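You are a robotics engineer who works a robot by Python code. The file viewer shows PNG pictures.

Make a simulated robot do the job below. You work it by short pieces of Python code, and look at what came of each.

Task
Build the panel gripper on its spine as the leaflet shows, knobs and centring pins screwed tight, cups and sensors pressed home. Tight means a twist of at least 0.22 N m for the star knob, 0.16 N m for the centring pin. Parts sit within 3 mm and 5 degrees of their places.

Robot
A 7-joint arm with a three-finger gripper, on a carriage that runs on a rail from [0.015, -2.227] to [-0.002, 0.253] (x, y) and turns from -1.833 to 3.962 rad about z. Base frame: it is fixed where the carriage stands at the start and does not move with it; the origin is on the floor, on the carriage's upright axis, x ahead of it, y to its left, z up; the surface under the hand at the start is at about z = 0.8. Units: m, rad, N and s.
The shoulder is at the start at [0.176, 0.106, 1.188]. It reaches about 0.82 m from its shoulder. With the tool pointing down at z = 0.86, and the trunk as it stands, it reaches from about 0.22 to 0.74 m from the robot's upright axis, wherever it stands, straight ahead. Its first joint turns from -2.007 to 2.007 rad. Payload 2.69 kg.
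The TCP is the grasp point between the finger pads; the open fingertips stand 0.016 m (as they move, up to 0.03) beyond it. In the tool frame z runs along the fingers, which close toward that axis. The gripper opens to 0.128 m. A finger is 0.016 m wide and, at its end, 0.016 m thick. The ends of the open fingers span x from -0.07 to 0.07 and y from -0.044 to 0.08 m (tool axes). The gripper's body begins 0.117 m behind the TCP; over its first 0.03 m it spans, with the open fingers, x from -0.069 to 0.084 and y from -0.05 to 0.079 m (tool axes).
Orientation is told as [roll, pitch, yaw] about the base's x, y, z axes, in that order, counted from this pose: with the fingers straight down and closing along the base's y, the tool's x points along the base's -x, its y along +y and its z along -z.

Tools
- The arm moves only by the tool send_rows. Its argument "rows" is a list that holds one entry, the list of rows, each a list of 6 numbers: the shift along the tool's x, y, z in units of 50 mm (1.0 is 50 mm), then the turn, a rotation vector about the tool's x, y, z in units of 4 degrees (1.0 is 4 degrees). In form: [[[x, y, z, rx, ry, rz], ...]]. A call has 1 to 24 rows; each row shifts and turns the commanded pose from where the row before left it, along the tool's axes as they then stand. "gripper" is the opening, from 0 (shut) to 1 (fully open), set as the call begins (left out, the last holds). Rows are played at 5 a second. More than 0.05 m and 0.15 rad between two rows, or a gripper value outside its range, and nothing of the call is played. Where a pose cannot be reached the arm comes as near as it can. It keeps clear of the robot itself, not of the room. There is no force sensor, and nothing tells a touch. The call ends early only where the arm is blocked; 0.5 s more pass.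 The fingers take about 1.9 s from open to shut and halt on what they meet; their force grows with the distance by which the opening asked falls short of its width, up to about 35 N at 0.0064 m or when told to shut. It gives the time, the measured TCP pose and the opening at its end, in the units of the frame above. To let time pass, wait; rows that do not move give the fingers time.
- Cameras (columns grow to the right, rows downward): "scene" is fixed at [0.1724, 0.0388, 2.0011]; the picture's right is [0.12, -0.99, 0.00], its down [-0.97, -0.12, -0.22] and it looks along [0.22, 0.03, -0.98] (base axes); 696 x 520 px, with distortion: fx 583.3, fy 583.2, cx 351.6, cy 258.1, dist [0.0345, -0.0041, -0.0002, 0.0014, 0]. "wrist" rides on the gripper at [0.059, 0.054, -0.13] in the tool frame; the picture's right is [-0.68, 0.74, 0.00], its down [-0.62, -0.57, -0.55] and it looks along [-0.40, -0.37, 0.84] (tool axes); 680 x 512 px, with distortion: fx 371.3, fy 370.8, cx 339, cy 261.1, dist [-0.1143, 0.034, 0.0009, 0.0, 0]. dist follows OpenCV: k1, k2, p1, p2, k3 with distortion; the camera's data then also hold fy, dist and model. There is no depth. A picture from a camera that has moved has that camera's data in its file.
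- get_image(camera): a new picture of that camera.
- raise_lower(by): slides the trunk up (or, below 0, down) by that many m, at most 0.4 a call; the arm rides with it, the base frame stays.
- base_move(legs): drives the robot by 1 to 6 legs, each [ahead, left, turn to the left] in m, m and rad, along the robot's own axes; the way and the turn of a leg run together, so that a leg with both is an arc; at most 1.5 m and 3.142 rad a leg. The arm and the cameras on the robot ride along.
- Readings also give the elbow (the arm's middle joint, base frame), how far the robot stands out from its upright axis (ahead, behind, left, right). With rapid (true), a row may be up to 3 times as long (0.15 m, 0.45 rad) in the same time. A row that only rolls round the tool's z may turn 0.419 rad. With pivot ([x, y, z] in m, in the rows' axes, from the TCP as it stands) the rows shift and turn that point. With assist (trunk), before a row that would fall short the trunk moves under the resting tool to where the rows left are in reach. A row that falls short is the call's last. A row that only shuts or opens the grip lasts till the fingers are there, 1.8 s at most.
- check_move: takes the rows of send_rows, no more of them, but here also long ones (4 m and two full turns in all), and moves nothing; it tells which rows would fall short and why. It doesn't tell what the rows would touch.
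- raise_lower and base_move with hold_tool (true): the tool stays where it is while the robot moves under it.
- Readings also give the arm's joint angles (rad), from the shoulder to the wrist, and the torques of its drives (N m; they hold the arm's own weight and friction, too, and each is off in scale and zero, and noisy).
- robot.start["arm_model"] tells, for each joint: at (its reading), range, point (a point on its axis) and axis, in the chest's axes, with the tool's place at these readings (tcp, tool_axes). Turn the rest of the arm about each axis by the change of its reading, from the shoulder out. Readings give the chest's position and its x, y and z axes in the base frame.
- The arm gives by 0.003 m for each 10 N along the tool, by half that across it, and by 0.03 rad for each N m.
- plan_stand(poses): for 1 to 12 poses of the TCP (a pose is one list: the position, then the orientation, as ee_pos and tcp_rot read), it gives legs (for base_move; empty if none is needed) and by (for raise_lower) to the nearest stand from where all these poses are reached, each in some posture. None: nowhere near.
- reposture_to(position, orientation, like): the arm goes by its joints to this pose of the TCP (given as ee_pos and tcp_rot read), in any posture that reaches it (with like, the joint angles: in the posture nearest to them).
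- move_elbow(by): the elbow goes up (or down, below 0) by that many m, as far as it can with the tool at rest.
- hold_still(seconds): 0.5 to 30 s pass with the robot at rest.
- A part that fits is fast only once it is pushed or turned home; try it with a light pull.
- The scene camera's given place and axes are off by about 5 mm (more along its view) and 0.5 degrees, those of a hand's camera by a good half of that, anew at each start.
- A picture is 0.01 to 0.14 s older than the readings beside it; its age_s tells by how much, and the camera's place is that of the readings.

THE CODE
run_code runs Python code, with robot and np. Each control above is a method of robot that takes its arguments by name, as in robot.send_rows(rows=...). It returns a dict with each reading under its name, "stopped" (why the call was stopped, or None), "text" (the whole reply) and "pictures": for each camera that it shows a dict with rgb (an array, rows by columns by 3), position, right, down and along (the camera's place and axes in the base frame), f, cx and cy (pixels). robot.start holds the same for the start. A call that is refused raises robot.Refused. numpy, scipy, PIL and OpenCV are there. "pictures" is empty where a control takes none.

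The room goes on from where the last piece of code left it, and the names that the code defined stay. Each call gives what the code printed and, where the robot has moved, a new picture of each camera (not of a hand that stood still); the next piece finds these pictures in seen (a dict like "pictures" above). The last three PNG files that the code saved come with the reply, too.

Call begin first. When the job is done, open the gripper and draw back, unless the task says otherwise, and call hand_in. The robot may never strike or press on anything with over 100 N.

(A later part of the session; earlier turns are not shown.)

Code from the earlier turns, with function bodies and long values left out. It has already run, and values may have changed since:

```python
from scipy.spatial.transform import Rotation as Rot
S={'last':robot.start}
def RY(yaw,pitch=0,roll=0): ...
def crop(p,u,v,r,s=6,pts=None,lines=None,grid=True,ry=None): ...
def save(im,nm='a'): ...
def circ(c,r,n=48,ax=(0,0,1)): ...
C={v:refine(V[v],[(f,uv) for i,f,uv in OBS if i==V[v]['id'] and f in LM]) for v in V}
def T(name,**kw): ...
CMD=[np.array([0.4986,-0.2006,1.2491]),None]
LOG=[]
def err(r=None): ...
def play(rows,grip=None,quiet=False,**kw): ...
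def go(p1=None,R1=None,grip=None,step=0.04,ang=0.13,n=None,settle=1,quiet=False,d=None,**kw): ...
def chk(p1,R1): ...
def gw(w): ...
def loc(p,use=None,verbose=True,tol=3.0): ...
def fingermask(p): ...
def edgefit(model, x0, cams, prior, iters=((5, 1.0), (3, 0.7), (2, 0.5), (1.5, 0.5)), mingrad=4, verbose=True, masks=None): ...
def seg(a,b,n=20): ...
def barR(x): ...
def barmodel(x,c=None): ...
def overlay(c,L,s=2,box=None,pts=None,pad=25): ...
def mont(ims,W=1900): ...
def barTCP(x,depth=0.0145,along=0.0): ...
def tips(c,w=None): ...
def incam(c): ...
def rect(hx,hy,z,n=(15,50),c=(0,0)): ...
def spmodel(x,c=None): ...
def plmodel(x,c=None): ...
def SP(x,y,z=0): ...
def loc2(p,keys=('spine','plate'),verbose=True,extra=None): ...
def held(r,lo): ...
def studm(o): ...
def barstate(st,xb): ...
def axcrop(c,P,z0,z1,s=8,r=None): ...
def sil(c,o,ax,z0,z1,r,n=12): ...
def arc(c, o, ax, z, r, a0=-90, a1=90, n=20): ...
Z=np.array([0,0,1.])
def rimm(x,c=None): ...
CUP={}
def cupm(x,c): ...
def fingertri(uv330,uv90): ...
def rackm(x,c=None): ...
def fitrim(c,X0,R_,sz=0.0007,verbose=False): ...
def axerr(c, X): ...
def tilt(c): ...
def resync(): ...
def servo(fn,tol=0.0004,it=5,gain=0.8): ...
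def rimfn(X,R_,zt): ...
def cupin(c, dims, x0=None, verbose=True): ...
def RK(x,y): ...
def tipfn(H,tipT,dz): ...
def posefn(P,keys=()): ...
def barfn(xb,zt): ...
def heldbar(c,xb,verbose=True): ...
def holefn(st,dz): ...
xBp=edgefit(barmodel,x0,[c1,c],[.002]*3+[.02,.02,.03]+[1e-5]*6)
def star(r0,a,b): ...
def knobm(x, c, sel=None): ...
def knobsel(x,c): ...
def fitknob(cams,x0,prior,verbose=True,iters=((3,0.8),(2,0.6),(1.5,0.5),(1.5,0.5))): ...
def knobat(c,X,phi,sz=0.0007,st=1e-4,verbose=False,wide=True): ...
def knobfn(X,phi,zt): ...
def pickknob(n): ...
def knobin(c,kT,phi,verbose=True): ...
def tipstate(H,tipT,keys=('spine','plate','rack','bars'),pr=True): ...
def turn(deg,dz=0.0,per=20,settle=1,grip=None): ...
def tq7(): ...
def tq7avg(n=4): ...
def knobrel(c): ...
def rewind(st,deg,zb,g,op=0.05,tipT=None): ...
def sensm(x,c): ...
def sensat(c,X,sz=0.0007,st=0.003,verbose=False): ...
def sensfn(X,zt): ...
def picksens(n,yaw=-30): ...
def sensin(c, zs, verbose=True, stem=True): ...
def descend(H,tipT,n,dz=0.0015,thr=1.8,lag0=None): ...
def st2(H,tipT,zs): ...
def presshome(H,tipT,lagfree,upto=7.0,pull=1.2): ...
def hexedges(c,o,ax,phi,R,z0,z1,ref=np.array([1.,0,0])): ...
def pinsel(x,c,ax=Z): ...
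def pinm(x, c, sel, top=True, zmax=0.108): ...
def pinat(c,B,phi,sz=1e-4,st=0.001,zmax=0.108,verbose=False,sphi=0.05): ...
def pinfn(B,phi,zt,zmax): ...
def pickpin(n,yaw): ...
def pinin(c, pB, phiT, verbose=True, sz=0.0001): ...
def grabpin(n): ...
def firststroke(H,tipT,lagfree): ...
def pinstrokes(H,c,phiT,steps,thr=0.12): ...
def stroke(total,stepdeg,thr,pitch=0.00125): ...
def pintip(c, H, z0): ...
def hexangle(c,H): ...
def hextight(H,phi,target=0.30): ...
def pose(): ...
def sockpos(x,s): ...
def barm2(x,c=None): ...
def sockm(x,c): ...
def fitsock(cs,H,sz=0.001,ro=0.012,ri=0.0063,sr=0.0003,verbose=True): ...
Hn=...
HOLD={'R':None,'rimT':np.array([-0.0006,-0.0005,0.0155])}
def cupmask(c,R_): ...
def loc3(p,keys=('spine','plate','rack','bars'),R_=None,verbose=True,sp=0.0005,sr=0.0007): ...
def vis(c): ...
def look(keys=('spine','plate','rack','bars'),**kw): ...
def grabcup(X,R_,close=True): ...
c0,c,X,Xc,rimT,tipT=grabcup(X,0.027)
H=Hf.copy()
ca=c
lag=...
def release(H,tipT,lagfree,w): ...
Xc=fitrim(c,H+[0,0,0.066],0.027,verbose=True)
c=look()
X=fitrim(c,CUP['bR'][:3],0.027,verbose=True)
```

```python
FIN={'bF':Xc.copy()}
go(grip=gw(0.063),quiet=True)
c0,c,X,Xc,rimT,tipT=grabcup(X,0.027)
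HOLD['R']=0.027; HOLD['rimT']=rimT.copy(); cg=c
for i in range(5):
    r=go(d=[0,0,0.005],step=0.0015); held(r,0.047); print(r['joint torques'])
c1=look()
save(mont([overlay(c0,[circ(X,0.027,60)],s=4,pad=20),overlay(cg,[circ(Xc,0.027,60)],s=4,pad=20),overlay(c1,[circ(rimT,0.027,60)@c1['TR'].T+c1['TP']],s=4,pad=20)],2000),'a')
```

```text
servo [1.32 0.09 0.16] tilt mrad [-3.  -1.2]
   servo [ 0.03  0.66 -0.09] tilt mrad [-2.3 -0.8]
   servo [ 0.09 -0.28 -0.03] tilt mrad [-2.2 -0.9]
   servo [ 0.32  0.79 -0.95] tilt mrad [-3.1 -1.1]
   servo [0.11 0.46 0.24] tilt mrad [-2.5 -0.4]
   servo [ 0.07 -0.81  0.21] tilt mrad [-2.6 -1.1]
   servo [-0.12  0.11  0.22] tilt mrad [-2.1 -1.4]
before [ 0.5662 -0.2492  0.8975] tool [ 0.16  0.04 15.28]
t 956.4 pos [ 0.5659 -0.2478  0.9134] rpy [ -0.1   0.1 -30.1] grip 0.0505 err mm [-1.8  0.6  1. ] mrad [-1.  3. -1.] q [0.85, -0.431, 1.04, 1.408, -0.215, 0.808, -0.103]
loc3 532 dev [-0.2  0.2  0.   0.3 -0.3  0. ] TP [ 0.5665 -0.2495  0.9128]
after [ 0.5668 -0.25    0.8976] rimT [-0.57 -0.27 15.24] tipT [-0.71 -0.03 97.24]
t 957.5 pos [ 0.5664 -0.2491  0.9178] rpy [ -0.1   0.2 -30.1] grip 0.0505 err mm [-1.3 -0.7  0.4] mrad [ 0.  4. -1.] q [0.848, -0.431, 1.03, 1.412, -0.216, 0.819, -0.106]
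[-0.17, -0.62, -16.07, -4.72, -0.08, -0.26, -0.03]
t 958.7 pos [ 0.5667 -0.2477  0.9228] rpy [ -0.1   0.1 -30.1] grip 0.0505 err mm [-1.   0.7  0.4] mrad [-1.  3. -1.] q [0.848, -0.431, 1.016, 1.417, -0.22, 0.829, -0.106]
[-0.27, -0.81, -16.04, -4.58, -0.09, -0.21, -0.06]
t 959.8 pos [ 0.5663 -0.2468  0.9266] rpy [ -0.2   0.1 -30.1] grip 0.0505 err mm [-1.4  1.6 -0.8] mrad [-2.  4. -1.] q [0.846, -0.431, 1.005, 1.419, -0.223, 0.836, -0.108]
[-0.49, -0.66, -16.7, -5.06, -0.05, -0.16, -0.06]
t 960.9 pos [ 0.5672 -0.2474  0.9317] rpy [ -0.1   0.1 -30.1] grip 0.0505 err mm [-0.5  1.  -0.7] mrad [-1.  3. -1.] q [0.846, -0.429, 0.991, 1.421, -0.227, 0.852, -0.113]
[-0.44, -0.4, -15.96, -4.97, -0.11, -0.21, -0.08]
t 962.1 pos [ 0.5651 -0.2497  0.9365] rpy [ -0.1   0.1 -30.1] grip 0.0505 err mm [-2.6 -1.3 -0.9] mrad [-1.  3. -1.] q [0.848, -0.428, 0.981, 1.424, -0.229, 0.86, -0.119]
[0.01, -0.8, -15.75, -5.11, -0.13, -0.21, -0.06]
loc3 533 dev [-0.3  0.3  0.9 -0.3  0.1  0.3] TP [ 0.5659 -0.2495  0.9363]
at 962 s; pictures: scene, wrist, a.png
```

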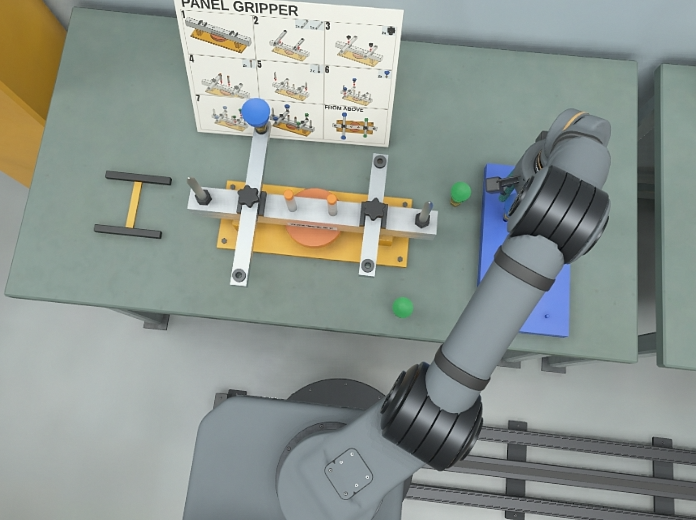

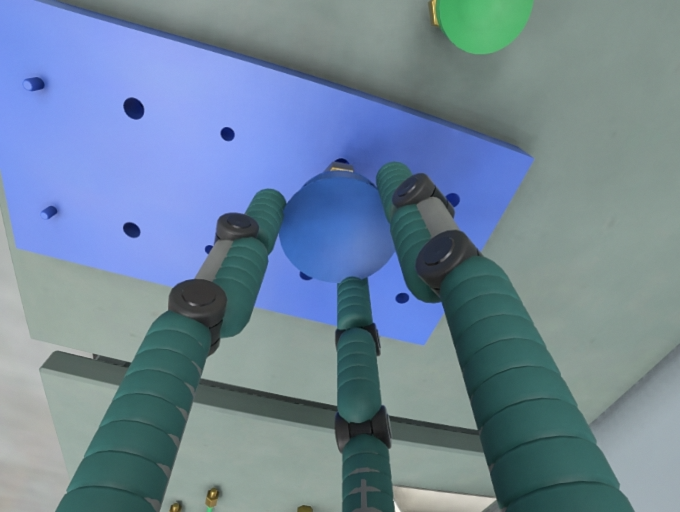

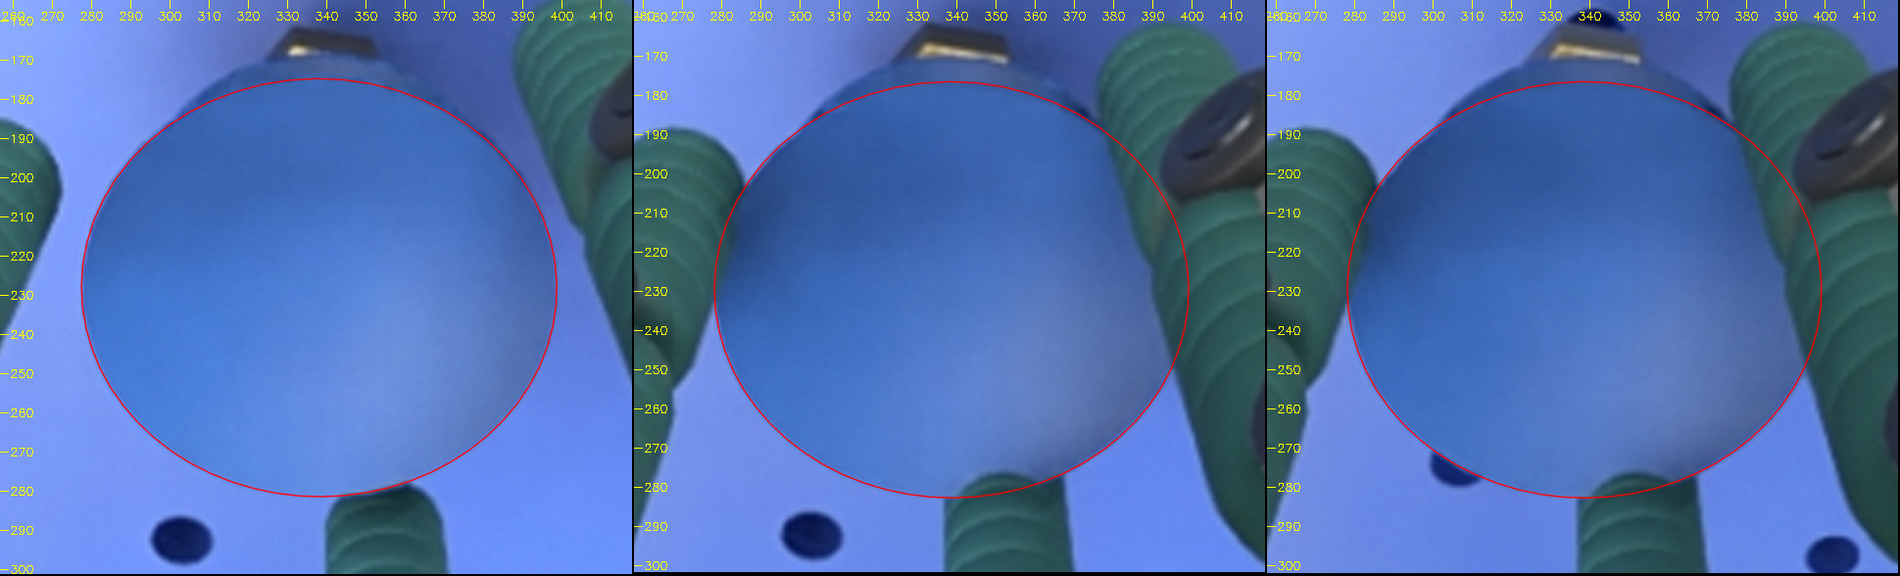

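```python
tipT=np.array([0.0001,0.0003,0.0972]); H=Hn.copy()
r=go(d=[0,0,0.20],step=0.015); held(r,0.047)
chk([0.42,0.0,1.135],RY(-30))
r=go([0.42,0.0,1.135],step=0.025); held(r,0.047)
r=go([H[0]+0.001,H[1],1.135],step=0.025); held(r,0.047)
r=go([H[0]+0.002,H[1],H[2]+0.0972+0.012],step=0.012); held(r,0.047); c2=look()
c=servo(tipfn(H,tipT,0.004),tol=0.0004,it=6)
save(mont([crop(k,338,215,70,4) for k in (cg,c1,c)]),'a')
```

```text
t 965.4 pos [ 0.5666 -0.2471  1.1368] rpy [ -0.2   0.2 -30.1] grip 0.0505 err mm [-1.1  1.3 -0.6] mrad [-1.  5. -1.] q [0.754, -0.309, 0.649, 1.182, -0.464, 1.566, -0.384]
every row is in reach
t 968.4 pos [ 0.4187 -0.0011  1.1325] rpy [ -0.1   0.2 -30.1] grip 0.0505 err mm [-1.3 -1.1 -2.5] mrad [ 0.  4. -1.] q [0.616, -0.794, -0.026, 2.241, -0.293, 1.089, 0.407]
t 971.3 pos [0.3675 0.2619 1.1361] rpy [ -0.1   0.2 -30.1] grip 0.0505 err mm [-1.8 -1.7  1.1] mrad [ 0.  4. -1.] q [-0.037, -0.906, 0.044, 2.145, -0.298, 1.117, 1.162]
t 973.2 pos [0.3694 0.2638 1.0394] rpy [ -0.2   0.1 -30.1] grip 0.0505 err mm [-0.9  0.2 -0.2] mrad [-2.  4. -1.] q [0.037, -1.002, 0.302, 2.3, -0.157, 0.63, 1.325]
loc3 534 dev [ 0.5 -2.   1.6 -1.5 -0.2 -0.7] TP [0.3685 0.2627 1.0387]
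   servo [-0.1   0.73 -7.07] tilt mrad [-2.1 -1.5]
   servo [ 0.62  0.04 -1.72] tilt mrad [-1.9 -0.8]
   servo [-0.51 -0.44 -0.44] tilt mrad [-1.5 -0.6]
   servo [ 0.37 -0.08 -0.18] tilt mrad [-0.8 -0.7]
at 975 s; pictures: scene, wrist, a.png
```

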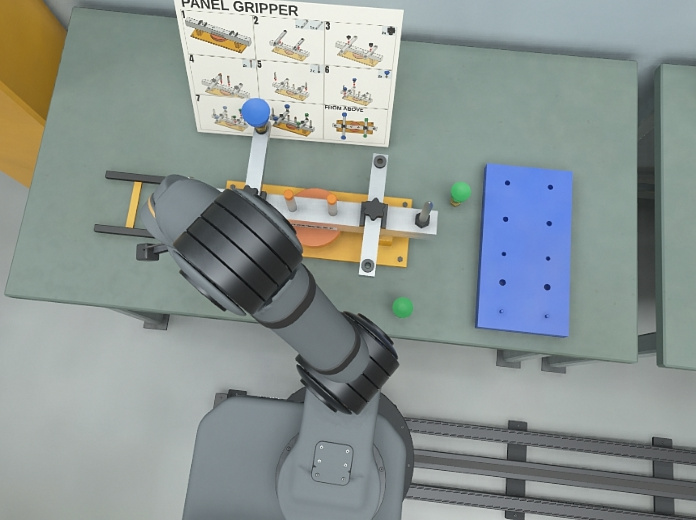

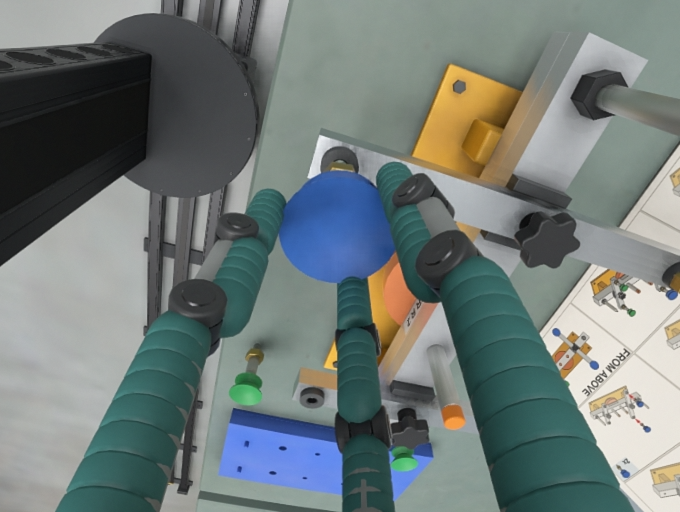

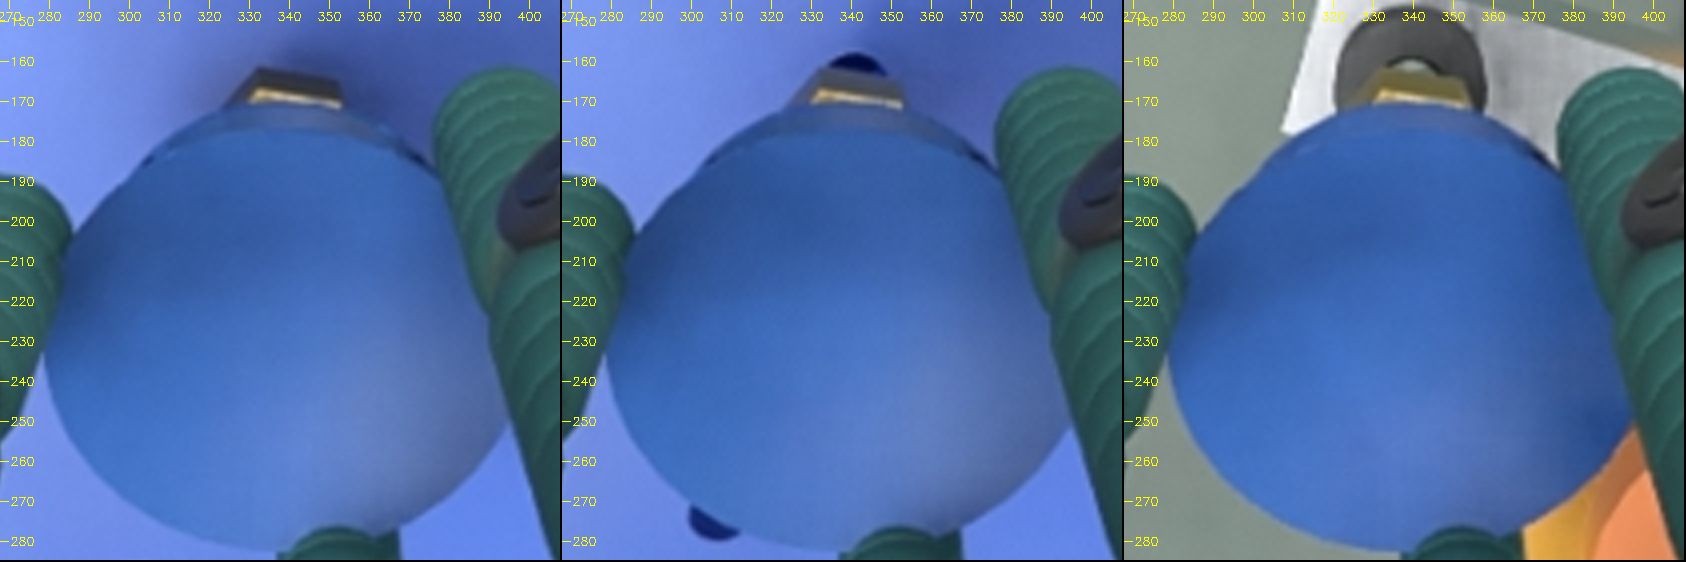

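```python
ca=c
e,lag,c,lag0=descend(H,tipT,15,thr=2.0)
save(mont([overlay(k,[circ(H,0.0124,40)],s=4,box=[270,130,410,290]) for k in (ca,c)]),'a')
```

```text
tip-hole [-0.3  0.   4. ] TP-CMD [-2.3 -0.5 -0.6] yaw -30.1 tq [-9.21, -3.9, -0.07, -0.31, -0.04] w 0.0505
   tip-hole [-0.6  0.2  2.8] TP-CMD [-2.6 -0.3 -0.3] yaw -30.1 tq [-8.6, -4.01, -0.01, -0.42, 0.01] w 0.0505
   tip-hole [-0.6  0.1  1.2] TP-CMD [-2.6 -0.4 -0.4] yaw -30.1 tq [-9.3, -3.68, -0.08, -0.27, -0.04] w 0.0505
   tip-hole [-0.7 -0.  -0.7] TP-CMD [-2.6 -0.5 -0.9] yaw -30.1 tq [-9.14, -3.67, -0.03, -0.4, 0.01] w 0.0505
   tip-hole [-0.5 -0.1 -1.9] TP-CMD [-2.4 -0.6 -0.5] yaw -30.1 tq [-8.83, -3.96, 0.01, -0.38, -0.03] w 0.0505
   tip-hole [-0.4  0.1 -3.4] TP-CMD [-2.5 -0.4 -0.5] yaw -30.1 tq [-8.8, -4.17, 0.01, -0.36, -0.06] w 0.0505
   tip-hole [-0.3  0.1 -4.9] TP-CMD [-2.3 -0.4 -0.5] yaw -30.1 tq [-9.35, -3.67, -0.07, -0.3, -0.02] w 0.0505
   tip-hole [-0.4 -0.  -6.8] TP-CMD [-2.4 -0.5 -1. ] yaw -30.1 tq [-9.37, -3.57, -0.04, -0.41, -0.05] w 0.0505
   tip-hole [-0.2  0.1 -8.2] TP-CMD [-2.3 -0.4 -0.8] yaw -30.1 tq [-9.32, -3.41, -0.02, -0.41, 0.03] w 0.0505
   tip-hole [-0.3 -0.  -8.8] TP-CMD [-2.8 -1.   0.1] yaw -30.0 tq [-8.4, -3.26, -0.02, 0.21, -0.08] w 0.0505
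   tip-hole [ -0.3  -0.1 -11.3] TP-CMD [-2.3 -0.7 -0.9] yaw -30.0 tq [-8.87, -3.12, -0.08, -0.05, -0.02] w 0.0505
   tip-hole [ -0.3  -0.  -12.9] TP-CMD [-2.5 -0.5 -1. ] yaw -30.0 tq [-8.75, -3.2, 0.07, -0.17, -0.08] w 0.0505
   tip-hole [ -0.3  -0.  -14.1] TP-CMD [-2.4 -0.6 -0.7] yaw -30.0 tq [-8.88, -3.62, -0.03, -0.12, -0.09] w 0.0505
   tip-hole [ -0.3   0.  -15.4] TP-CMD [-2.4 -0.5 -0.5] yaw -30.0 tq [-9.45, -3.67, -0.07, -0.26, -0.03] w 0.0505
   tip-hole [ -0.1   0.5 -15.5] TP-CMD [-2.8  0.6  0.9] yaw -30.1 tq [-8.42, -2.55, 0.2, -0.14, -0.09] w 0.0505
   tip-hole [ -0.1   0.5 -15.5] TP-CMD [-2.8  0.5  2.4] yaw -30.1 tq [-5.8, -1.48, -0.01, 0.12, -0.04] w 0.0505
at 983 s; pictures: scene, wrist, a.png
```

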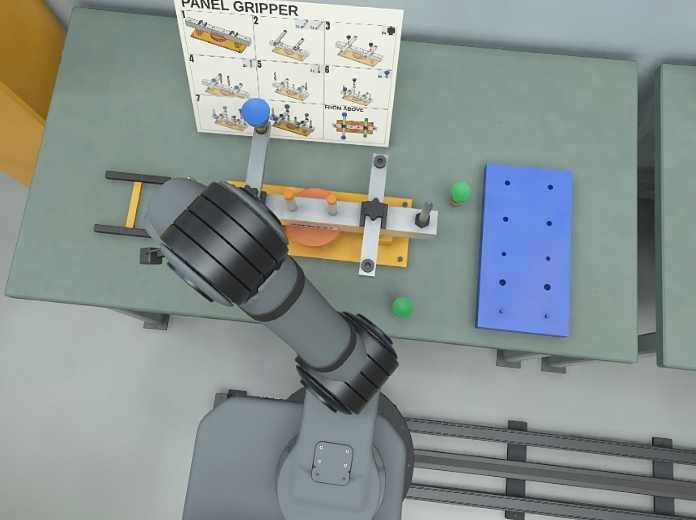

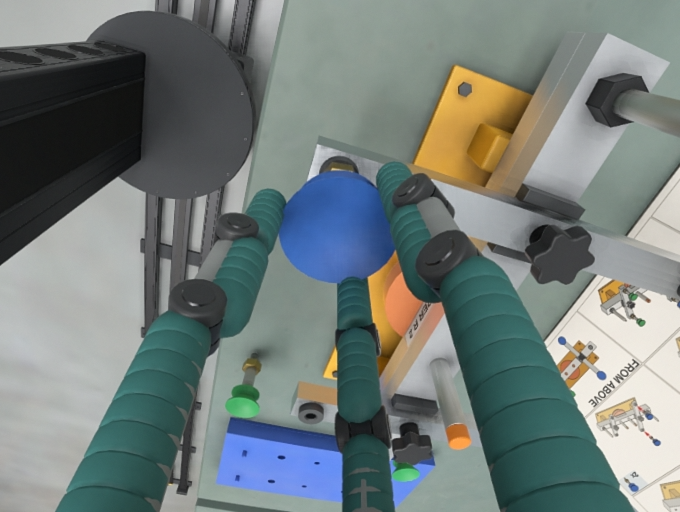

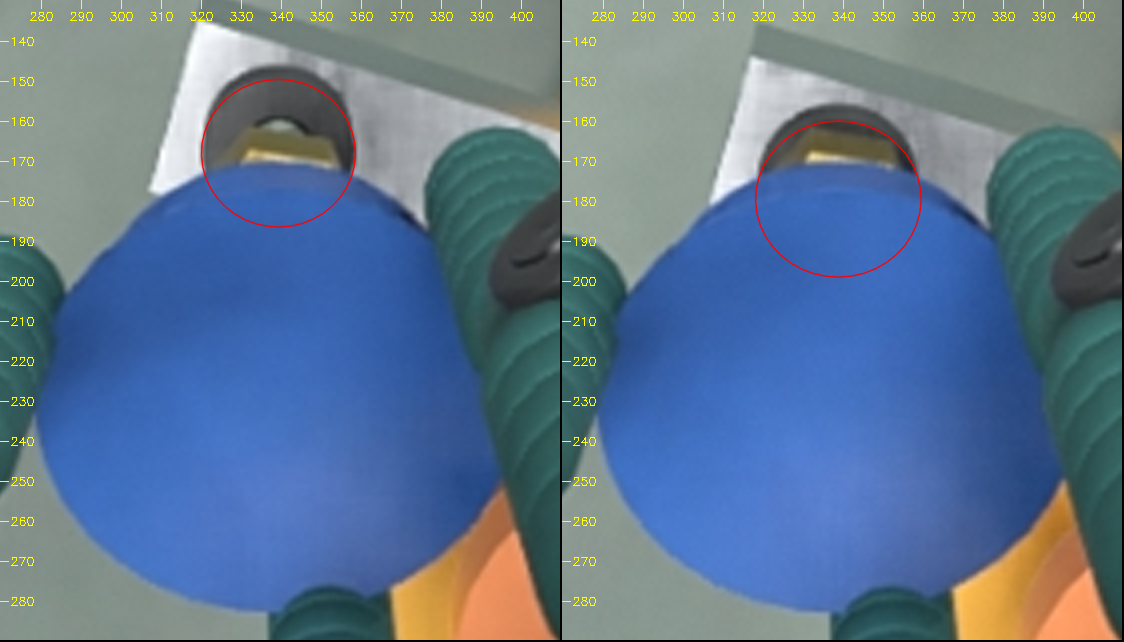

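```python
def presspull(H,tipT,lagfree,upto=9.0,pull=1.3):
    e,lag,c=tipstate(H,tipT)
    for i in range(12):
        go(d=[0,0,-0.002],step=0.001,quiet=True); e,lag,c=tipstate(H,tipT)
        if lag[2]-lagfree>upto: break
    z0=e[2]; print('unload')
    go(d=[0,0,(lag[2]-lagfree-1.0)/1000],step=0.002,quiet=True); e,lag,c=tipstate(H,tipT)
    for i in range(6):
        go(d=[0,0,0.0006],step=0.0006,quiet=True); e,lag,c=tipstate(H,tipT)
        if lag[2]-lagfree<-pull: break
    print('seat',z0,'after pull',e[2]); return c
c=presspull(H,tipT,-0.6,upto=8.0,pull=1.1)
Xc=fitrim(c,c['TP']+c['TR']@rimT,0.027); print('rimT now',(c['TR'].T@(Xc-c['TP'])*1000).round(2),(rimT*1000).round(2))
```

```text
tip-hole [ -0.2   0.5 -15.4] TP-CMD [-2.8  0.5  2.5] yaw -30.1 tq [-5.8, -1.48, -0.01, 0.12, -0.04] w 0.0505
   tip-hole [ -0.1   0.5 -15.5] TP-CMD [-2.7  0.5  4.4] yaw -30.1 tq [-4.49, -1.34, -0.02, -0.27, -0.11] w 0.0505
   tip-hole [ -0.2   0.7 -15.7] TP-CMD [-2.8  0.4  6.2] yaw -30.1 tq [-2.84, -0.24, -0.27, -0.13, -0.15] w 0.0505
   tip-hole [ -0.3   0.8 -15.9] TP-CMD [-2.8  0.3  7.9] yaw -30.1 tq [-1.65, 0.29, -0.18, 0.04, -0.12] w 0.0505
unload
   tip-hole [ -0.3   0.8 -15.8] TP-CMD [-2.7  0.4  0.5] yaw -30.1 tq [-7.3, -2.45, -0.22, -0.15, -0.13] w 0.0505
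   tip-hole [ -0.4   0.8 -15.7] TP-CMD [-2.8  0.4  0. ] yaw -30.1 tq [-7.82, -2.69, -0.29, 0.03, -0.14] w 0.0505
   tip-hole [ -0.3   0.8 -15.8] TP-CMD [-2.8  0.4 -0.7] yaw -30.1 tq [-9.23, -2.48, -0.32, -0.1, -0.07] w 0.0505
   tip-hole [ -0.3   0.8 -15.8] TP-CMD [-2.7  0.3 -1.3] yaw -30.1 tq [-8.83, -2.84, -0.34, 0.05, -0.11] w 0.0505
   tip-hole [ -0.3   0.8 -15.9] TP-CMD [-2.7  0.3 -1.9] yaw -30.1 tq [-8.1, -2.41, -0.47, 0.35, -0.14] w 0.0505
seat -15.941287098657831 after pull -15.854611871274127
rimT now [-0.65 -0.26 14.91] [-0.57 -0.27 15.24]
at 988 s; pictures: scene, wrist
```

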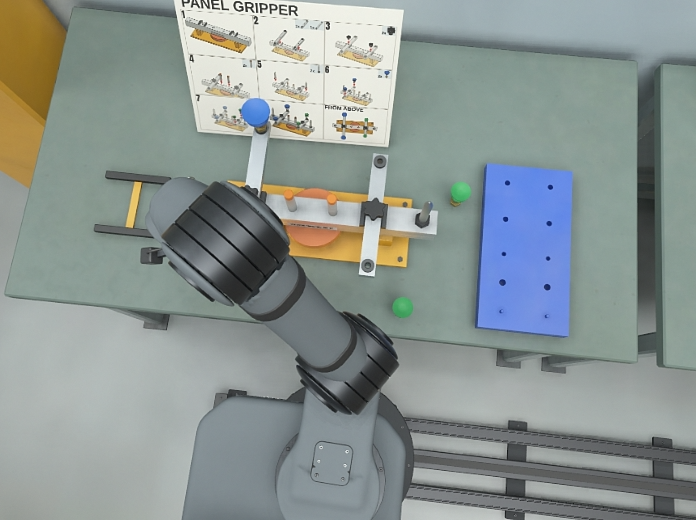

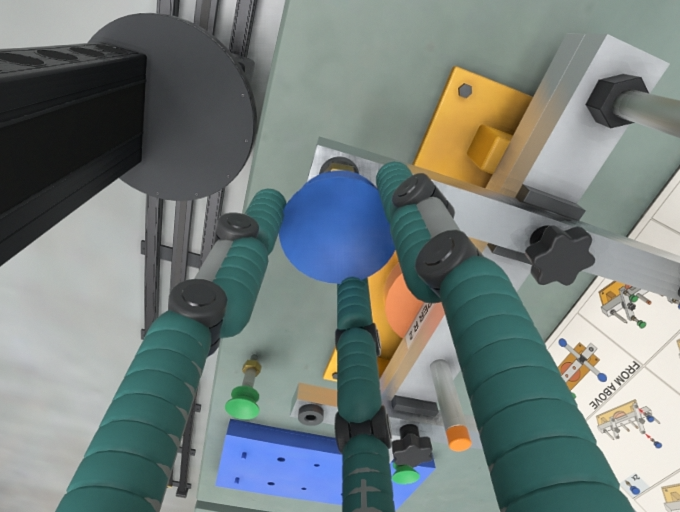

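```python
for i in range(2):
    go(d=[0,0,0.0006],step=0.0006,quiet=True); e,lag,c=tipstate(H,tipT)
    Xc=fitrim(c,c['TP']+c['TR']@rimT,0.027); print('rimT now',(c['TR'].T@(Xc-c['TP'])*1000).round(2),'rim-H',((Xc-H)*1000).round(2))
T=[robot.hold_still(seconds=0.5)['joint torques'] for i in range(3)]; print(np.mean(T,0))
```

```text
tip-hole [ -0.2   0.7 -15.9] TP-CMD [-2.7  0.3 -2.6] yaw -30.1 tq [-9.15, -3.0, -0.26, 0.16, -0.12] w 0.0505
rimT now [-0.62 -0.2  14.81] rim-H [-0.16  0.05 66.47]
   tip-hole [ -0.3   0.7 -15.9] TP-CMD [-2.8  0.3 -3.1] yaw -30.1 tq [-9.38, -2.97, -0.41, 0.05, -0.03] w 0.0505
rimT now [-0.51 -0.07 14.6 ] rim-H [-0.28  0.19 66.71]
[ 1.17   -0.0467 -9.4133 -3.06   -0.34    0.0967 -0.0833]
at 991 s; pictures: scene, wrist
```

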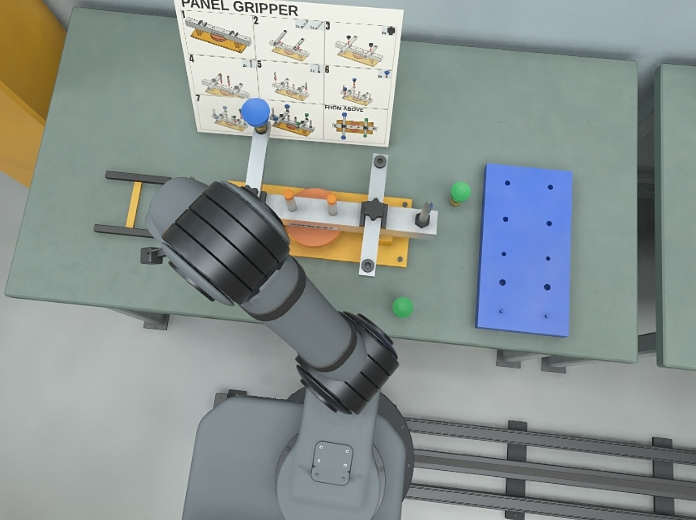

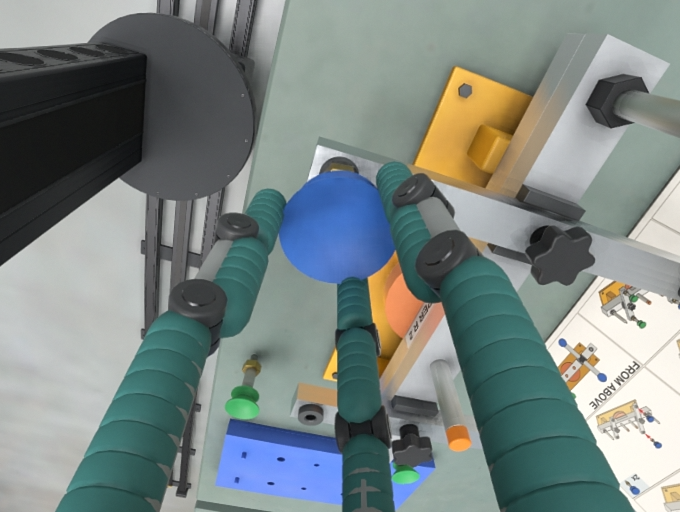

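```python
AM=robot.start['arm_model']; print(type(AM)); print(str(AM)[:1500])
for p,R_,r in LOG[-28:]: print(r['t'],np.round((np.array(r['ee_pos'])-p)*1000,1),r['joint torques'],r['joint angles'])
```

```text
<class 'dict'>
{'at': [-0.7388, 0.14539, 0.42778, 1.2521, -0.54419, 1.76051, 0.04904], 'range': [[-1.95477, 1.95477], [-2.35619, 2.35619], [-0.31416, 2.70526], [0.03491, 2.56563], [-2.86234, 2.86234], [-2.86234, 2.86234], [-3.00197, 3.00197]], 'point': [[0.06, 0.0, -0.1], [0.1761, 0.1057, -0.02], [0.1761, 0.1057, 0.0], [0.3013, 0.1902, 0.2468], [0.366, 0.2338, 0.2736], [0.4966, 0.3219, 0.2563], [0.4966, 0.3219, 0.1863]], 'axis': [[0.0, 0.0, -1.0], [0.0, 0.0, -1.0], [-0.5592, 0.8291, 0.0], [-0.5592, 0.8291, 0.0], [0.8241, 0.5558, -0.1088], [-0.0425, 0.8649, -0.5001], [0.0, 0.0001, -1.0]], 'slides': [False, False, False, False, False, False, False], 'tcp': [0.4966, 0.3219, -0.0237], 'tool_axes': [[-1.0, -0.0001, 0.0], [-0.0001, 1.0, 0.0001], [0.0, 0.0001, -1.0]]}
973.9 [-0.4  0.7  0.1] [0.41, -1.18, -9.03, -3.58, 0.0, -0.41, -0.04] [0.035, -1.004, 0.319, 2.306, -0.15, 0.602, 1.335]
974.4 [ 0.3  0.2 -0.1] [0.36, -0.82, -9.28, -3.75, -0.1, -0.33, 0.02] [0.037, -1.002, 0.325, 2.302, -0.148, 0.599, 1.332]
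974.9 [-2.  -0.  -0.2] [-0.2, -1.06, -9.21, -3.9, -0.07, -0.31, -0.04] [0.037, -1.005, 0.323, 2.306, -0.148, 0.595, 1.337]
975.5 [0.5 1.4 0.1] [0.14, -0.8, -8.6, -4.01, -0.01, -0.42, 0.01] [0.037, -1.005, 0.328, 2.307, -0.147, 0.59, 1.337]
976.0 [-0.9  2.5 -0.5] [0.34, -0.98, -9.3, -3.68, -0.08, -0.27, -0.04] [0.037, -1.005, 0.333, 2.309, -0.145, 0.583, 1.34]
976.6 [-2.4 -0.1 -0.2] [0.25, -1.06, -9.14, -3.67, -0.03, -0.4, 0.01] [0.037, -1.007, 0.339, 2.311, -0.141, 0.572, 1.342]
977.3 [-1.2  0.5 -0.2] [0.23, -0.72, -8.83, -3.96, 0.01, -0.38, -0.03] [0.038, -1.007, 0.344, 2.313, -0.14, 0.565, 1.344]
977.9 [-2.2  1.   0.2] [0.26, -0.56, -8.8, -4.17, 0.01, -0.36, -0.06] [0.038, -1.007, 0.347, 2.314, -0.138, 0.559, 1.346]
978.4 [-1.7  0.4 -0.5] [0.29, -0.84, -9.35, -3.67, -0.07, -0.3, -0.02] [0.038, -1.007, 0.353, 2.314, -0.136, 0.553, 1.347]
979.0 [-1.7 -0.2 -0.5] [0.4, -0.88, -9.37, -3.57, -0.04, -0.41, -0.05] [0.038, -1.009, 0.36, 2.316, -0.134, 0.545, 1.349]
979.5 [-2.3  0.7  0.2] [0.25, -0.98, -9.32, -3.41, -0.02, -0.41, 0.03] [0.04, -1.009, 0.363, 2.318, -0.133, 0.538, 1.351]
980.0 [-2.3  0.5 -0. ] [0.05, -0.66, -8.4, -3.26, -0.02, 0.21, -0.08] [0.044, -1.014, 0.361, 2.327, -0.129, 0.522, 1.358]
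980.5 [-1.7  0.2  0.6] [-0.03, -0.81, -8.87, -3.12, -0.08, -0.05, -0.02] [0.042, -1.011, 0.372, 2.321, -0.127, 0.52, 1.356]
981.1 [-1.9  0.6 -1. ] [0.5, -0.65, -8.75, -3.2, 0.07, -0.17, -0.08] [0.042, -1.012, 0.377, 2.325, -0.127, 0.511, 1.361]
981.6 [-1.1  0.7 -0.4] [0.03, -0.45, -8.88, -3.62, -0.03, -0.12, -0.09] [0.042, -1.012, 0.382, 2.325, -0.124, 0.506, 1.361]
982.1 [-1.5  1.7  0.2] [0.18, -0.64, -9.45, -3.67, -0.07, -0.26, -0.03] [0.042, -1.012, 0.387, 2.323, -0.122, 0.503, 1.361]
982.6 [-1.6  1.8  1.5] [0.52, -1.28, -8.42, -2.55, 0.2, -0.14, -0.09] [0.035, -1.012, 0.386, 2.325, -0.141, 0.503, 1.389]
983.1 [-1.6  1.8  3. ] [-0.05, -0.66, -5.8, -1.48, -0.01, 0.12, -0.04] [0.033, -1.012, 0.387, 2.325, -0.141, 0.501, 1.389]
983.8 [-1.6  1.8  5. ] [0.72, -0.24, -4.49, -1.34, -0.02, -0.27, -0.11] [0.033, -1.011, 0.391, 2.321, -0.14, 0.503, 1.386]
984.5 [-1.6  1.7  6.9] [1.67, -0.28, -2.84, -0.24, -0.27, -0.13, -0.15] [0.037, -1.011, 0.391, 2.321, -0.134, 0.501, 1.377]
985.2 [-1.7  1.6  8.8] [1.15, -0.42, -1.65, 0.29, -0.18, 0.04, -0.12] [0.038, -1.011, 0.393, 2.321, -0.129, 0.497, 1.372]
986.3 [-1.5  1.6  1.3] [0.83, -0.3, -7.3, -2.45, -0.22, -0.15, -0.13] [0.038, -1.011, 0.387, 2.325, -0.129, 0.499, 1.372]
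986.8 [-1.5  1.6  0.7] [1.09, -0.24, -7.82, -2.69, -0.29, 0.03, -0.14] [0.038, -1.011, 0.386, 2.327, -0.127, 0.499, 1.372]
987.3 [-1.5  1.6  0.1] [1.39, -0.35, -9.23, -2.48, -0.32, -0.1, -0.07] [0.038, -1.012, 0.386, 2.327, -0.127, 0.499, 1.372]
987.8 [-1.5  1.5 -0.5] [1.13, -0.05, -8.83, -2.84, -0.34, 0.05, -0.11] [0.038, -1.012, 0.386, 2.327, -0.127, 0.499, 1.372]
988.3 [-1.5  1.5 -1.1] [1.51, 0.24, -8.1, -2.41, -0.47, 0.35, -0.14] [0.04, -1.012, 0.386, 2.327, -0.126, 0.497, 1.37]
988.8 [-1.5  1.5 -1.6] [1.26, 0.06, -9.15, -3.0, -0.26, 0.16, -0.12] [0.038, -1.012, 0.386, 2.327, -0.127, 0.497, 1.37]
989.3 [-1.5  1.5 -2.2] [1.26, -0.17, -9.38, -2.97, -0.41, 0.05, -0.03] [0.038, -1.012, 0.386, 2.327, -0.127, 0.497, 1.37]
at 991 s; pictures: none, as the robot has not moved
```

```python
def jac(q):
    Rm=np.eye(3); t=np.zeros(3); ax=[];pt=[]
    for i in range(7):
        a=Rm@np.array(AM['axis'][i]); p=Rm@np.array(AM['point'][i])+t; ax.append(a); pt.append(p)
        Ri=Rot.from_rotvec(a/np.linalg.norm(a)*(q[i]-AM['at'][i])).as_matrix()
        t=Ri@(t-p)+p; Rm=Ri@Rm
    tcp=Rm@np.array(AM['tcp'])+t
    return np.array([np.r_[np.cross(a,tcp-p),a] for a,p in zip(ax,pt)]),tcp
sig=np.array([.25,.25,.3,.25,.06,.08,.04])
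def wrench(q,dt):
    J,_=jac(q); A=np.vstack([J/sig[:,None],np.diag([1/10,1/10,1/100,1/.6,1/.6,1/.3])]); w=np.linalg.lstsq(A,np.r_[dt/sig,np.zeros(6)],rcond=None)[0]
    return w,np.sqrt(np.diag(np.linalg.inv(A.T@A)))
L=[r for p,R_,r in LOG if 975.4<r['t']<979.6]; t0=np.mean([r['joint torques'] for r in L],0)
for p,R_,r in LOG[-13:]:
    w,s=wrench(r['joint angles'],np.array(r['joint torques'])-t0); print(r['t'],round((r['ee_pos'][2]-p[2])*1000,1),w.round(2))
print(wrench(LOG[-1][2]['joint angles'],np.mean(T,0)-t0))
L=[r for p,R_,r in LOG if 915.5<r['t']<921.5]; t0=np.mean([r['joint torques'] for r in L],0)
print('first cup')
for p,R_,r in LOG:
    if 921.5<r['t']<938: w,s=wrench(r['joint angles'],np.array(r['joint torques'])-t0); print(r['t'],round((r['ee_pos'][2]-p[2])*1000,1),w.round(2))
```

```text
982.1 0.2 [-0.13 -0.35  1.59 -0.07 -0.01  0.01]
982.6 1.5 [-2.43 -2.18 -2.33  0.77 -0.    0.07]
983.1 3.0 [ -1.09  -0.69 -10.6   -0.25   0.08   0.02]
983.8 5.0 [  1.13  -1.25 -16.65   0.29   0.52   0.08]
984.5 6.9 [  1.43  -3.35 -21.85   0.4    0.34   0.12]
985.2 8.8 [  0.82  -2.35 -25.56   0.09   0.39   0.09]
986.3 1.3 [ 0.92 -1.82 -5.65  0.08  0.25  0.1 ]
986.8 0.7 [ 1.37 -2.17 -2.7  -0.08  0.38  0.11]
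987.3 0.1 [-0.64 -4.36  0.92  0.52 -0.42  0.05]
987.8 -0.5 [ 1.05 -2.83  0.77 -0.03  0.17  0.09]
988.3 -1.1 [ 2.   -3.47 -0.29 -0.31  0.44  0.11]
988.8 -1.6 [ 1.35 -2.98  2.44  0.03  0.47  0.09]
989.3 -2.2 [ 0.56 -3.18  2.69 -0.11 -0.22  0.01]
(array([ 0.933 , -2.9488,  3.0765, -0.0651,  0.1194,  0.0613]), array([0.8945, 0.7865, 1.0802, 0.2594, 0.2882, 0.0389]))
first cup
921.6 1.1 [-2.24 -0.25 -3.17  0.16 -0.36  0.05]
922.3 3.1 [-0.69  0.56 -5.89 -0.05  0.08  0.03]
923.0 5.1 [ 0.73  1.62 -9.94 -0.46  0.67  0.05]
923.7 6.8 [  0.95   1.29 -13.22  -0.34   0.69   0.09]
924.4 8.8 [ -0.93   0.82 -15.5    0.08  -0.1   -0.01]
925.7 0.4 [-0.87  0.14 -2.75  0.15 -0.23  0.01]
926.6 -1.2 [ 0.52  0.35  4.47  0.04 -0.02  0.04]
927.7 2.4 [-2.17 -0.13 -4.34 -0.04 -0.3  -0.02]
928.6 4.6 [-0.36  0.99 -7.57 -0.09 -0.01  0.03]
929.5 6.8 [ -1.47   0.71 -11.34   0.08  -0.44  -0.04]
930.4 9.0 [  2.81   3.82 -14.49  -0.64   0.98   0.01]
931.3 11.2 [ -1.48   0.6  -19.06   0.26  -0.43  -0.04]
932.8 0.8 [ 0.23  0.54  0.02  0.05 -0.19 -0.04]
933.3 0.2 [ 1.78  1.28  0.18 -0.22  0.35  0.01]
933.8 -0.4 [ 4.37  2.26  3.09 -0.53  1.04  0.03]
934.3 -1.0 [ 2.81  1.58  3.28 -0.26  0.44  0.01]
934.8 -1.6 [ 4.24  2.08  5.49 -0.37  0.76  0.02]
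936.9 7.2 [  3.47   2.27 -13.17  -0.62   0.95  -0.01]
at 991 s; pictures: none, as the robot has not moved
```

```python
c=release(H,tipT,-0.6,0.063); HOLD['R']=None
X=fitrim(c,H+[0,0,0.066],0.027,verbose=True); print('rim-socket',(X-H)*1000)
go(d=[0,0,0.004],step=0.002,quiet=True); go(d=[0,0,-0.004],step=0.002,quiet=True)
Tf=[]
def rimfn2(X,R_,zt,off=(-0.0002,-0.0002)):
    def fn():
        c=look(verbose=False); Xc=fitrim(c,X,R_); e,z=axerr(c,Xc); e-=c['TR']@np.r_[off,0]; e[2]=zt-z; Tf.append(S['last']['joint torques']); return e,c
    return fn
c=servo(rimfn2(X,0.027,0.0155),tol=0.0003,it=6); X=fitrim(c,X,0.027); print('rim-socket',(X-H)*1000)
t0=np.mean(Tf+[robot.hold_still(seconds=0.5)['joint torques'] for i in range(3)],0); lagfree=(c['TP']-CMD[0])[2]*1000; print(t0,lagfree)
go(grip=0,settle=2); HOLD['R']=0.027
c=look(); Xc=fitrim(c,X,0.027); rimT=c['TR'].T@(Xc-c['TP']); tipT=c['TR'].T@(Xc-0.082*Z-c['TP']); print(rimT*1000,tipT*1000)
def st(n=1):
    e,lag,c=tipstate(H,tipT,pr=False); T=[S['last']['joint torques']]+[robot.hold_still(seconds=0.5)['joint torques'] for i in range(n-1)]
    w,_=wrench(S['last']['joint angles'],np.mean(T,0)-t0); print('  tip-hole',e.round(2),'lag',lag.round(1),'F',w[:3].round(1),'M',w[3:].round(2)); return e,lag,w,c
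st(3)
for i in range(4): go(d=[0,0,-0.002],step=0.001,quiet=True); e,lag,w,c=st()
go(d=[0,0,(lag[2]-lagfree-0.5)/1000],step=0.002,quiet=True); st(2)
for i in range(6):
    go(d=[0,0,0.0006],step=0.0006,quiet=True); e,lag,w,c=st(2)
    if w[2]>4.3: break
```

```text
tip-hole [ -0.3   0.7 -15.9] TP-CMD [-2.7  0.3 -3.2] yaw -30.1 tq [-9.38, -2.97, -0.41, 0.05, -0.03] w 0.0505
   tip-hole [ -0.2   0.7 -16.2] TP-CMD [-2.7  0.2  6.6] yaw -30.1 tq [-3.6, -0.38, -0.24, -0.08, -0.02] w 0.0505
   tip-hole [ -0.3   0.7 -16. ] TP-CMD [-2.8  0.2  0.3] yaw -30.1 tq [-7.8, -2.69, -0.26, -0.09, -0.06] w 0.0505
t 996.0 pos [0.3682 0.2651 1.0125] rpy [ -0.1   0.  -30.1] grip 0.0634 err mm [-2.1  1.3  1.2] mrad [-2.  1. -1.] q [0.04, -1.011, 0.387, 2.33, -0.126, 0.492, 1.37]
loc3 569 dev [ 0.5 -4.7  0.4 -1.  -1.2 -1.4] TP [0.3677 0.2631 1.0108]
fit [0.3681 0.2634 0.9965 0.027 ] sd [0.0001 0.0001 0.0002 0.    ] n 55 med px 0.11831338440132785
rim-socket [-0.1636 -0.1303 66.119 ]
   servo [0.11 0.45 1.2 ] tilt mrad [ 3.8 -1.8]
   servo [0.23 0.59 0.06] tilt mrad [ 4.3 -0.7]
   servo [-0.71  0.17 -0.07] tilt mrad [ 3.7 -1.5]
   servo [-0.2  -0.32  0.43] tilt mrad [ 3.5 -1.6]
   servo [0.41 0.18 0.59] tilt mrad [ 4.1 -1. ]
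   servo [0.55 0.13 0.55] tilt mrad [ 4.  -1.3]
rim-socket [-0.1658 -0.0426 66.107 ]
[ 0.0589 -0.7078 -9.1578 -3.5244 -0.07   -0.3022 -0.05  ] -1.6192793062257405
t 1003.0 pos [0.3693 0.2653 1.0128] rpy [ -0.1  -0.1 -30. ] grip 0.0503 err mm [-0.9  0.6 -0.3] mrad [-2.  0.  1.] q [0.035, -1.009, 0.382, 2.327, -0.129, 0.501, 1.37]
loc3 576 dev [ 0.4 -4.  -0.2 -2.  -1.1 -0.3] TP [0.3675 0.2641 1.0127]
[-0.6318 -0.192  15.9285] [-0.2947 -0.3079 97.9278]
  tip-hole [ -0.28   0.02 -15.51] lag [-2.7 -0.6 -0.3] F [ 0.2 -0.3 -0.4] M [0.01 0.02 0.03]
  tip-hole [ -0.28   0.03 -15.53] lag [-2.7 -0.6  1.7] F [ 1.2  1.8 -9.5] M [-0.38  0.6   0.05]
  tip-hole [ -0.22   0.   -15.68] lag [-2.7 -0.6  3.6] F [  0.1   1.3 -14.7] M [-0.12  0.31  0.04]
  tip-hole [ -0.19   0.03 -15.61] lag [-2.6 -0.6  5.6] F [ -0.5   2.  -22.9] M [-0.22 -0.17 -0.01]
  tip-hole [ -0.16   0.09 -15.59] lag [-2.7 -0.6  7.7] F [  0.2   1.7 -25.9] M [-0.15 -0.48 -0.02]
  tip-hole [ -0.15   0.09 -15.44] lag [-2.6 -0.5 -1. ] F [-0.1 -0.2 -0.1] M [ 0.04 -0.16  0.03]
  tip-hole [ -0.16   0.08 -15.51] lag [-2.6 -0.6 -1.6] F [0.4 0.1 0. ] M [-0.    0.02  0.05]
  tip-hole [ -0.21   0.08 -15.48] lag [-2.6 -0.6 -2.2] F [ 2.4 -0.3  3. ] M [ 0.12 -0.11  0.04]
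  tip-hole [ -0.22   0.06 -15.49] lag [-2.6 -0.6 -2.8] F [ 0.2 -0.3  6.3] M [ 0.11 -0.47  0.01]
at 1012 s; pictures: scene, wrist
```

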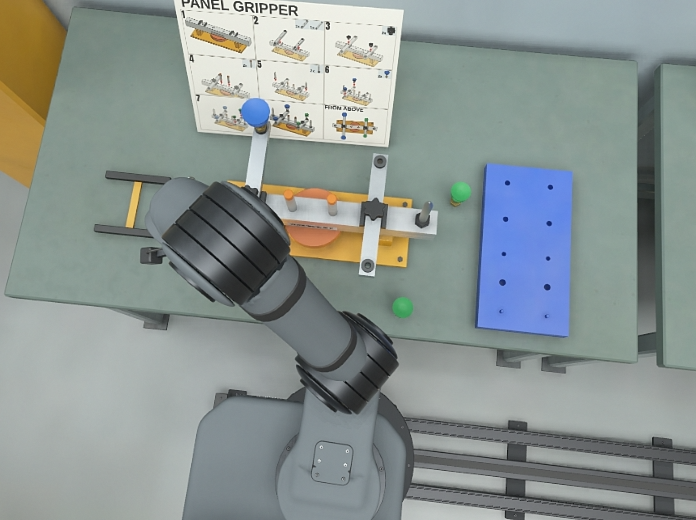

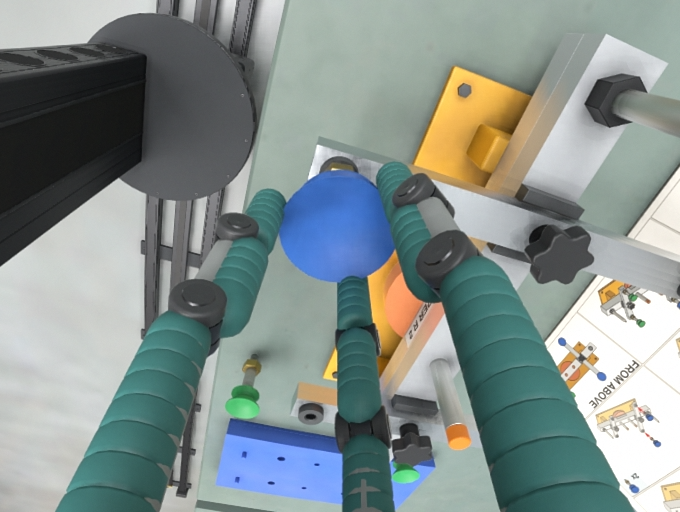

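```python
c=release(H,tipT,-1.3,0.066); HOLD['R']=None
Xc=fitrim(c,H+[0,0,0.066],0.027,verbose=True); print('rim-socket',(Xc-H)*1000); FIN['bN']=Xc.copy()
go(d=[0,0,0.03],step=0.006); go(d=[0,0,0.07],step=0.015); C['B2']=look()
Gn=sockpos(xBp,-1); Gf=sockpos(xBp,1); print(Gn,Gf)
go([Gn[0],Gn[1],1.11],grip=gw(0.056))
go([Gn[0]+0.002,Gn[1],1.03],step=0.02); C['Sn1']=look()
go([Gn[0]+0.002,Gn[1],1.005],step=0.015); C['Sn2']=look()
go([Gn[0]+0.002,Gn[1],1.005],RY(10)); C['Sn3']=look()
go([Gn[0]+0.002,Gn[1],1.03],RY(-30)); C['Sn4']=look()
```

```text
tip-hole [ -0.1   0.  -15.6] TP-CMD [-2.6 -0.6 -2.9] yaw -30.0 tq [-11.42, -4.48, -0.3, -0.69, -0.03] w 0.0503
   tip-hole [ -0.    0.  -15.8] TP-CMD [-2.7 -0.6  6. ] yaw -30.0 tq [-4.3, -2.16, 0.02, -0.7, -0.13] w 0.0503
   tip-hole [ -0.2   0.1 -15.4] TP-CMD [-2.6 -0.5 -0.2] yaw -30.0 tq [-8.33, -3.6, -0.09, -0.67, -0.08] w 0.0503
t 1016.6 pos [0.3693 0.2654 1.0129] rpy [  0.1   0.  -30. ] grip 0.0656 err mm [-0.9  0.7 -0.2] mrad [ 1. -1. -0.] q [0.033, -1.005, 0.38, 2.33, -0.131, 0.499, 1.375]
loc3 589 dev [-1.3 -3.6  0.2 -1.9 -1.  -0.4] TP [0.3677 0.2642 1.0128]
fit [0.3681 0.2637 0.9968 0.027 ] sd [0.0001 0.0001 0.0002 0.    ] n 56 med px 0.19965640691364786
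rim-socket [-0.1866  0.1264 66.3651]
t 1018.0 pos [0.3691 0.2654 1.0435] rpy [  0.   -0.1 -30.1] grip 0.0656 err mm [-1.1  0.7  0.4] mrad [-1. -1. -2.] q [0.021, -0.99, 0.288, 2.302, -0.168, 0.641, 1.332]
t 1019.4 pos [0.3696 0.2651 1.1141] rpy [  0.   -0.2 -30.1] grip 0.0656 err mm [-0.6  0.4  1. ] mrad [-2. -3. -1.] q [-0.005, -0.953, 0.101, 2.178, -0.271, 1.005, 1.216]
loc3 590 dev [ 0.3 -1.8  0.8 -1.3 -0.8 -0.7] TP [0.3684 0.2642 1.1133]
[0.4142 0.0262 0.9297] [0.6242 0.0253 0.9311]
t 1021.5 pos [0.4148 0.0245 1.1081] rpy [  0.   -0.2 -30.1] grip 0.0555 err mm [ 0.6 -1.7 -1.9] mrad [-2. -3. -1.] q [0.545, -0.799, 0.0, 2.332, -0.25, 0.944, 0.529]
t 1023.1 pos [0.4157 0.027  1.0314] rpy [ -0.1   0.1 -30.1] grip 0.0555 err mm [-0.5  0.8  1.4] mrad [ 0.  2. -1.] q [0.614, -0.911, 0.257, 2.445, -0.133, 0.515, 0.693]
loc3 591 dev [-1.6 -1.8  0.1 -1.2 -0.3 -0.5] TP [0.4145 0.0261 1.0308]
t 1023.9 pos [0.415  0.026  1.0047] rpy [ -0.2   0.1 -30.1] grip 0.0555 err mm [-1.2 -0.2 -0.3] mrad [-2.  3. -1.] q [0.747, -1.089, 0.382, 2.4, -0.11, 0.419, 0.764]
loc3 592 dev [-0.9 -1.5  0.8 -1.5  0.1 -0.5] TP [0.4137 0.026  1.0043]
t 1025.5 pos [0.4153 0.0268 1.0051] rpy [-0.2 -0.1 10.3] grip 0.0555 err mm [-0.9  0.6  0.1] mrad [-4. -2.  5.] q [0.771, -1.122, 0.384, 2.388, -0.117, 0.428, 0.072]
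loc3 593 dev [ 0.6 -3.   0.3 -0.8 -0.4  0. ] TP [0.4143 0.0258 1.0053]
t 1027.0 pos [0.4155 0.028  1.03  ] rpy [ -0.1   0.1 -30.1] grip 0.0555 err mm [-0.7  1.8  0. ] mrad [-1.  2. -1.] q [0.771, -1.119, 0.302, 2.361, -0.141, 0.557, 0.731]
loc3 594 dev [-0.2 -2.2  1.9 -1.  -1.4  0.3] TP [0.4142 0.0261 1.0305]
at 1027 s; pictures: scene, wrist
```

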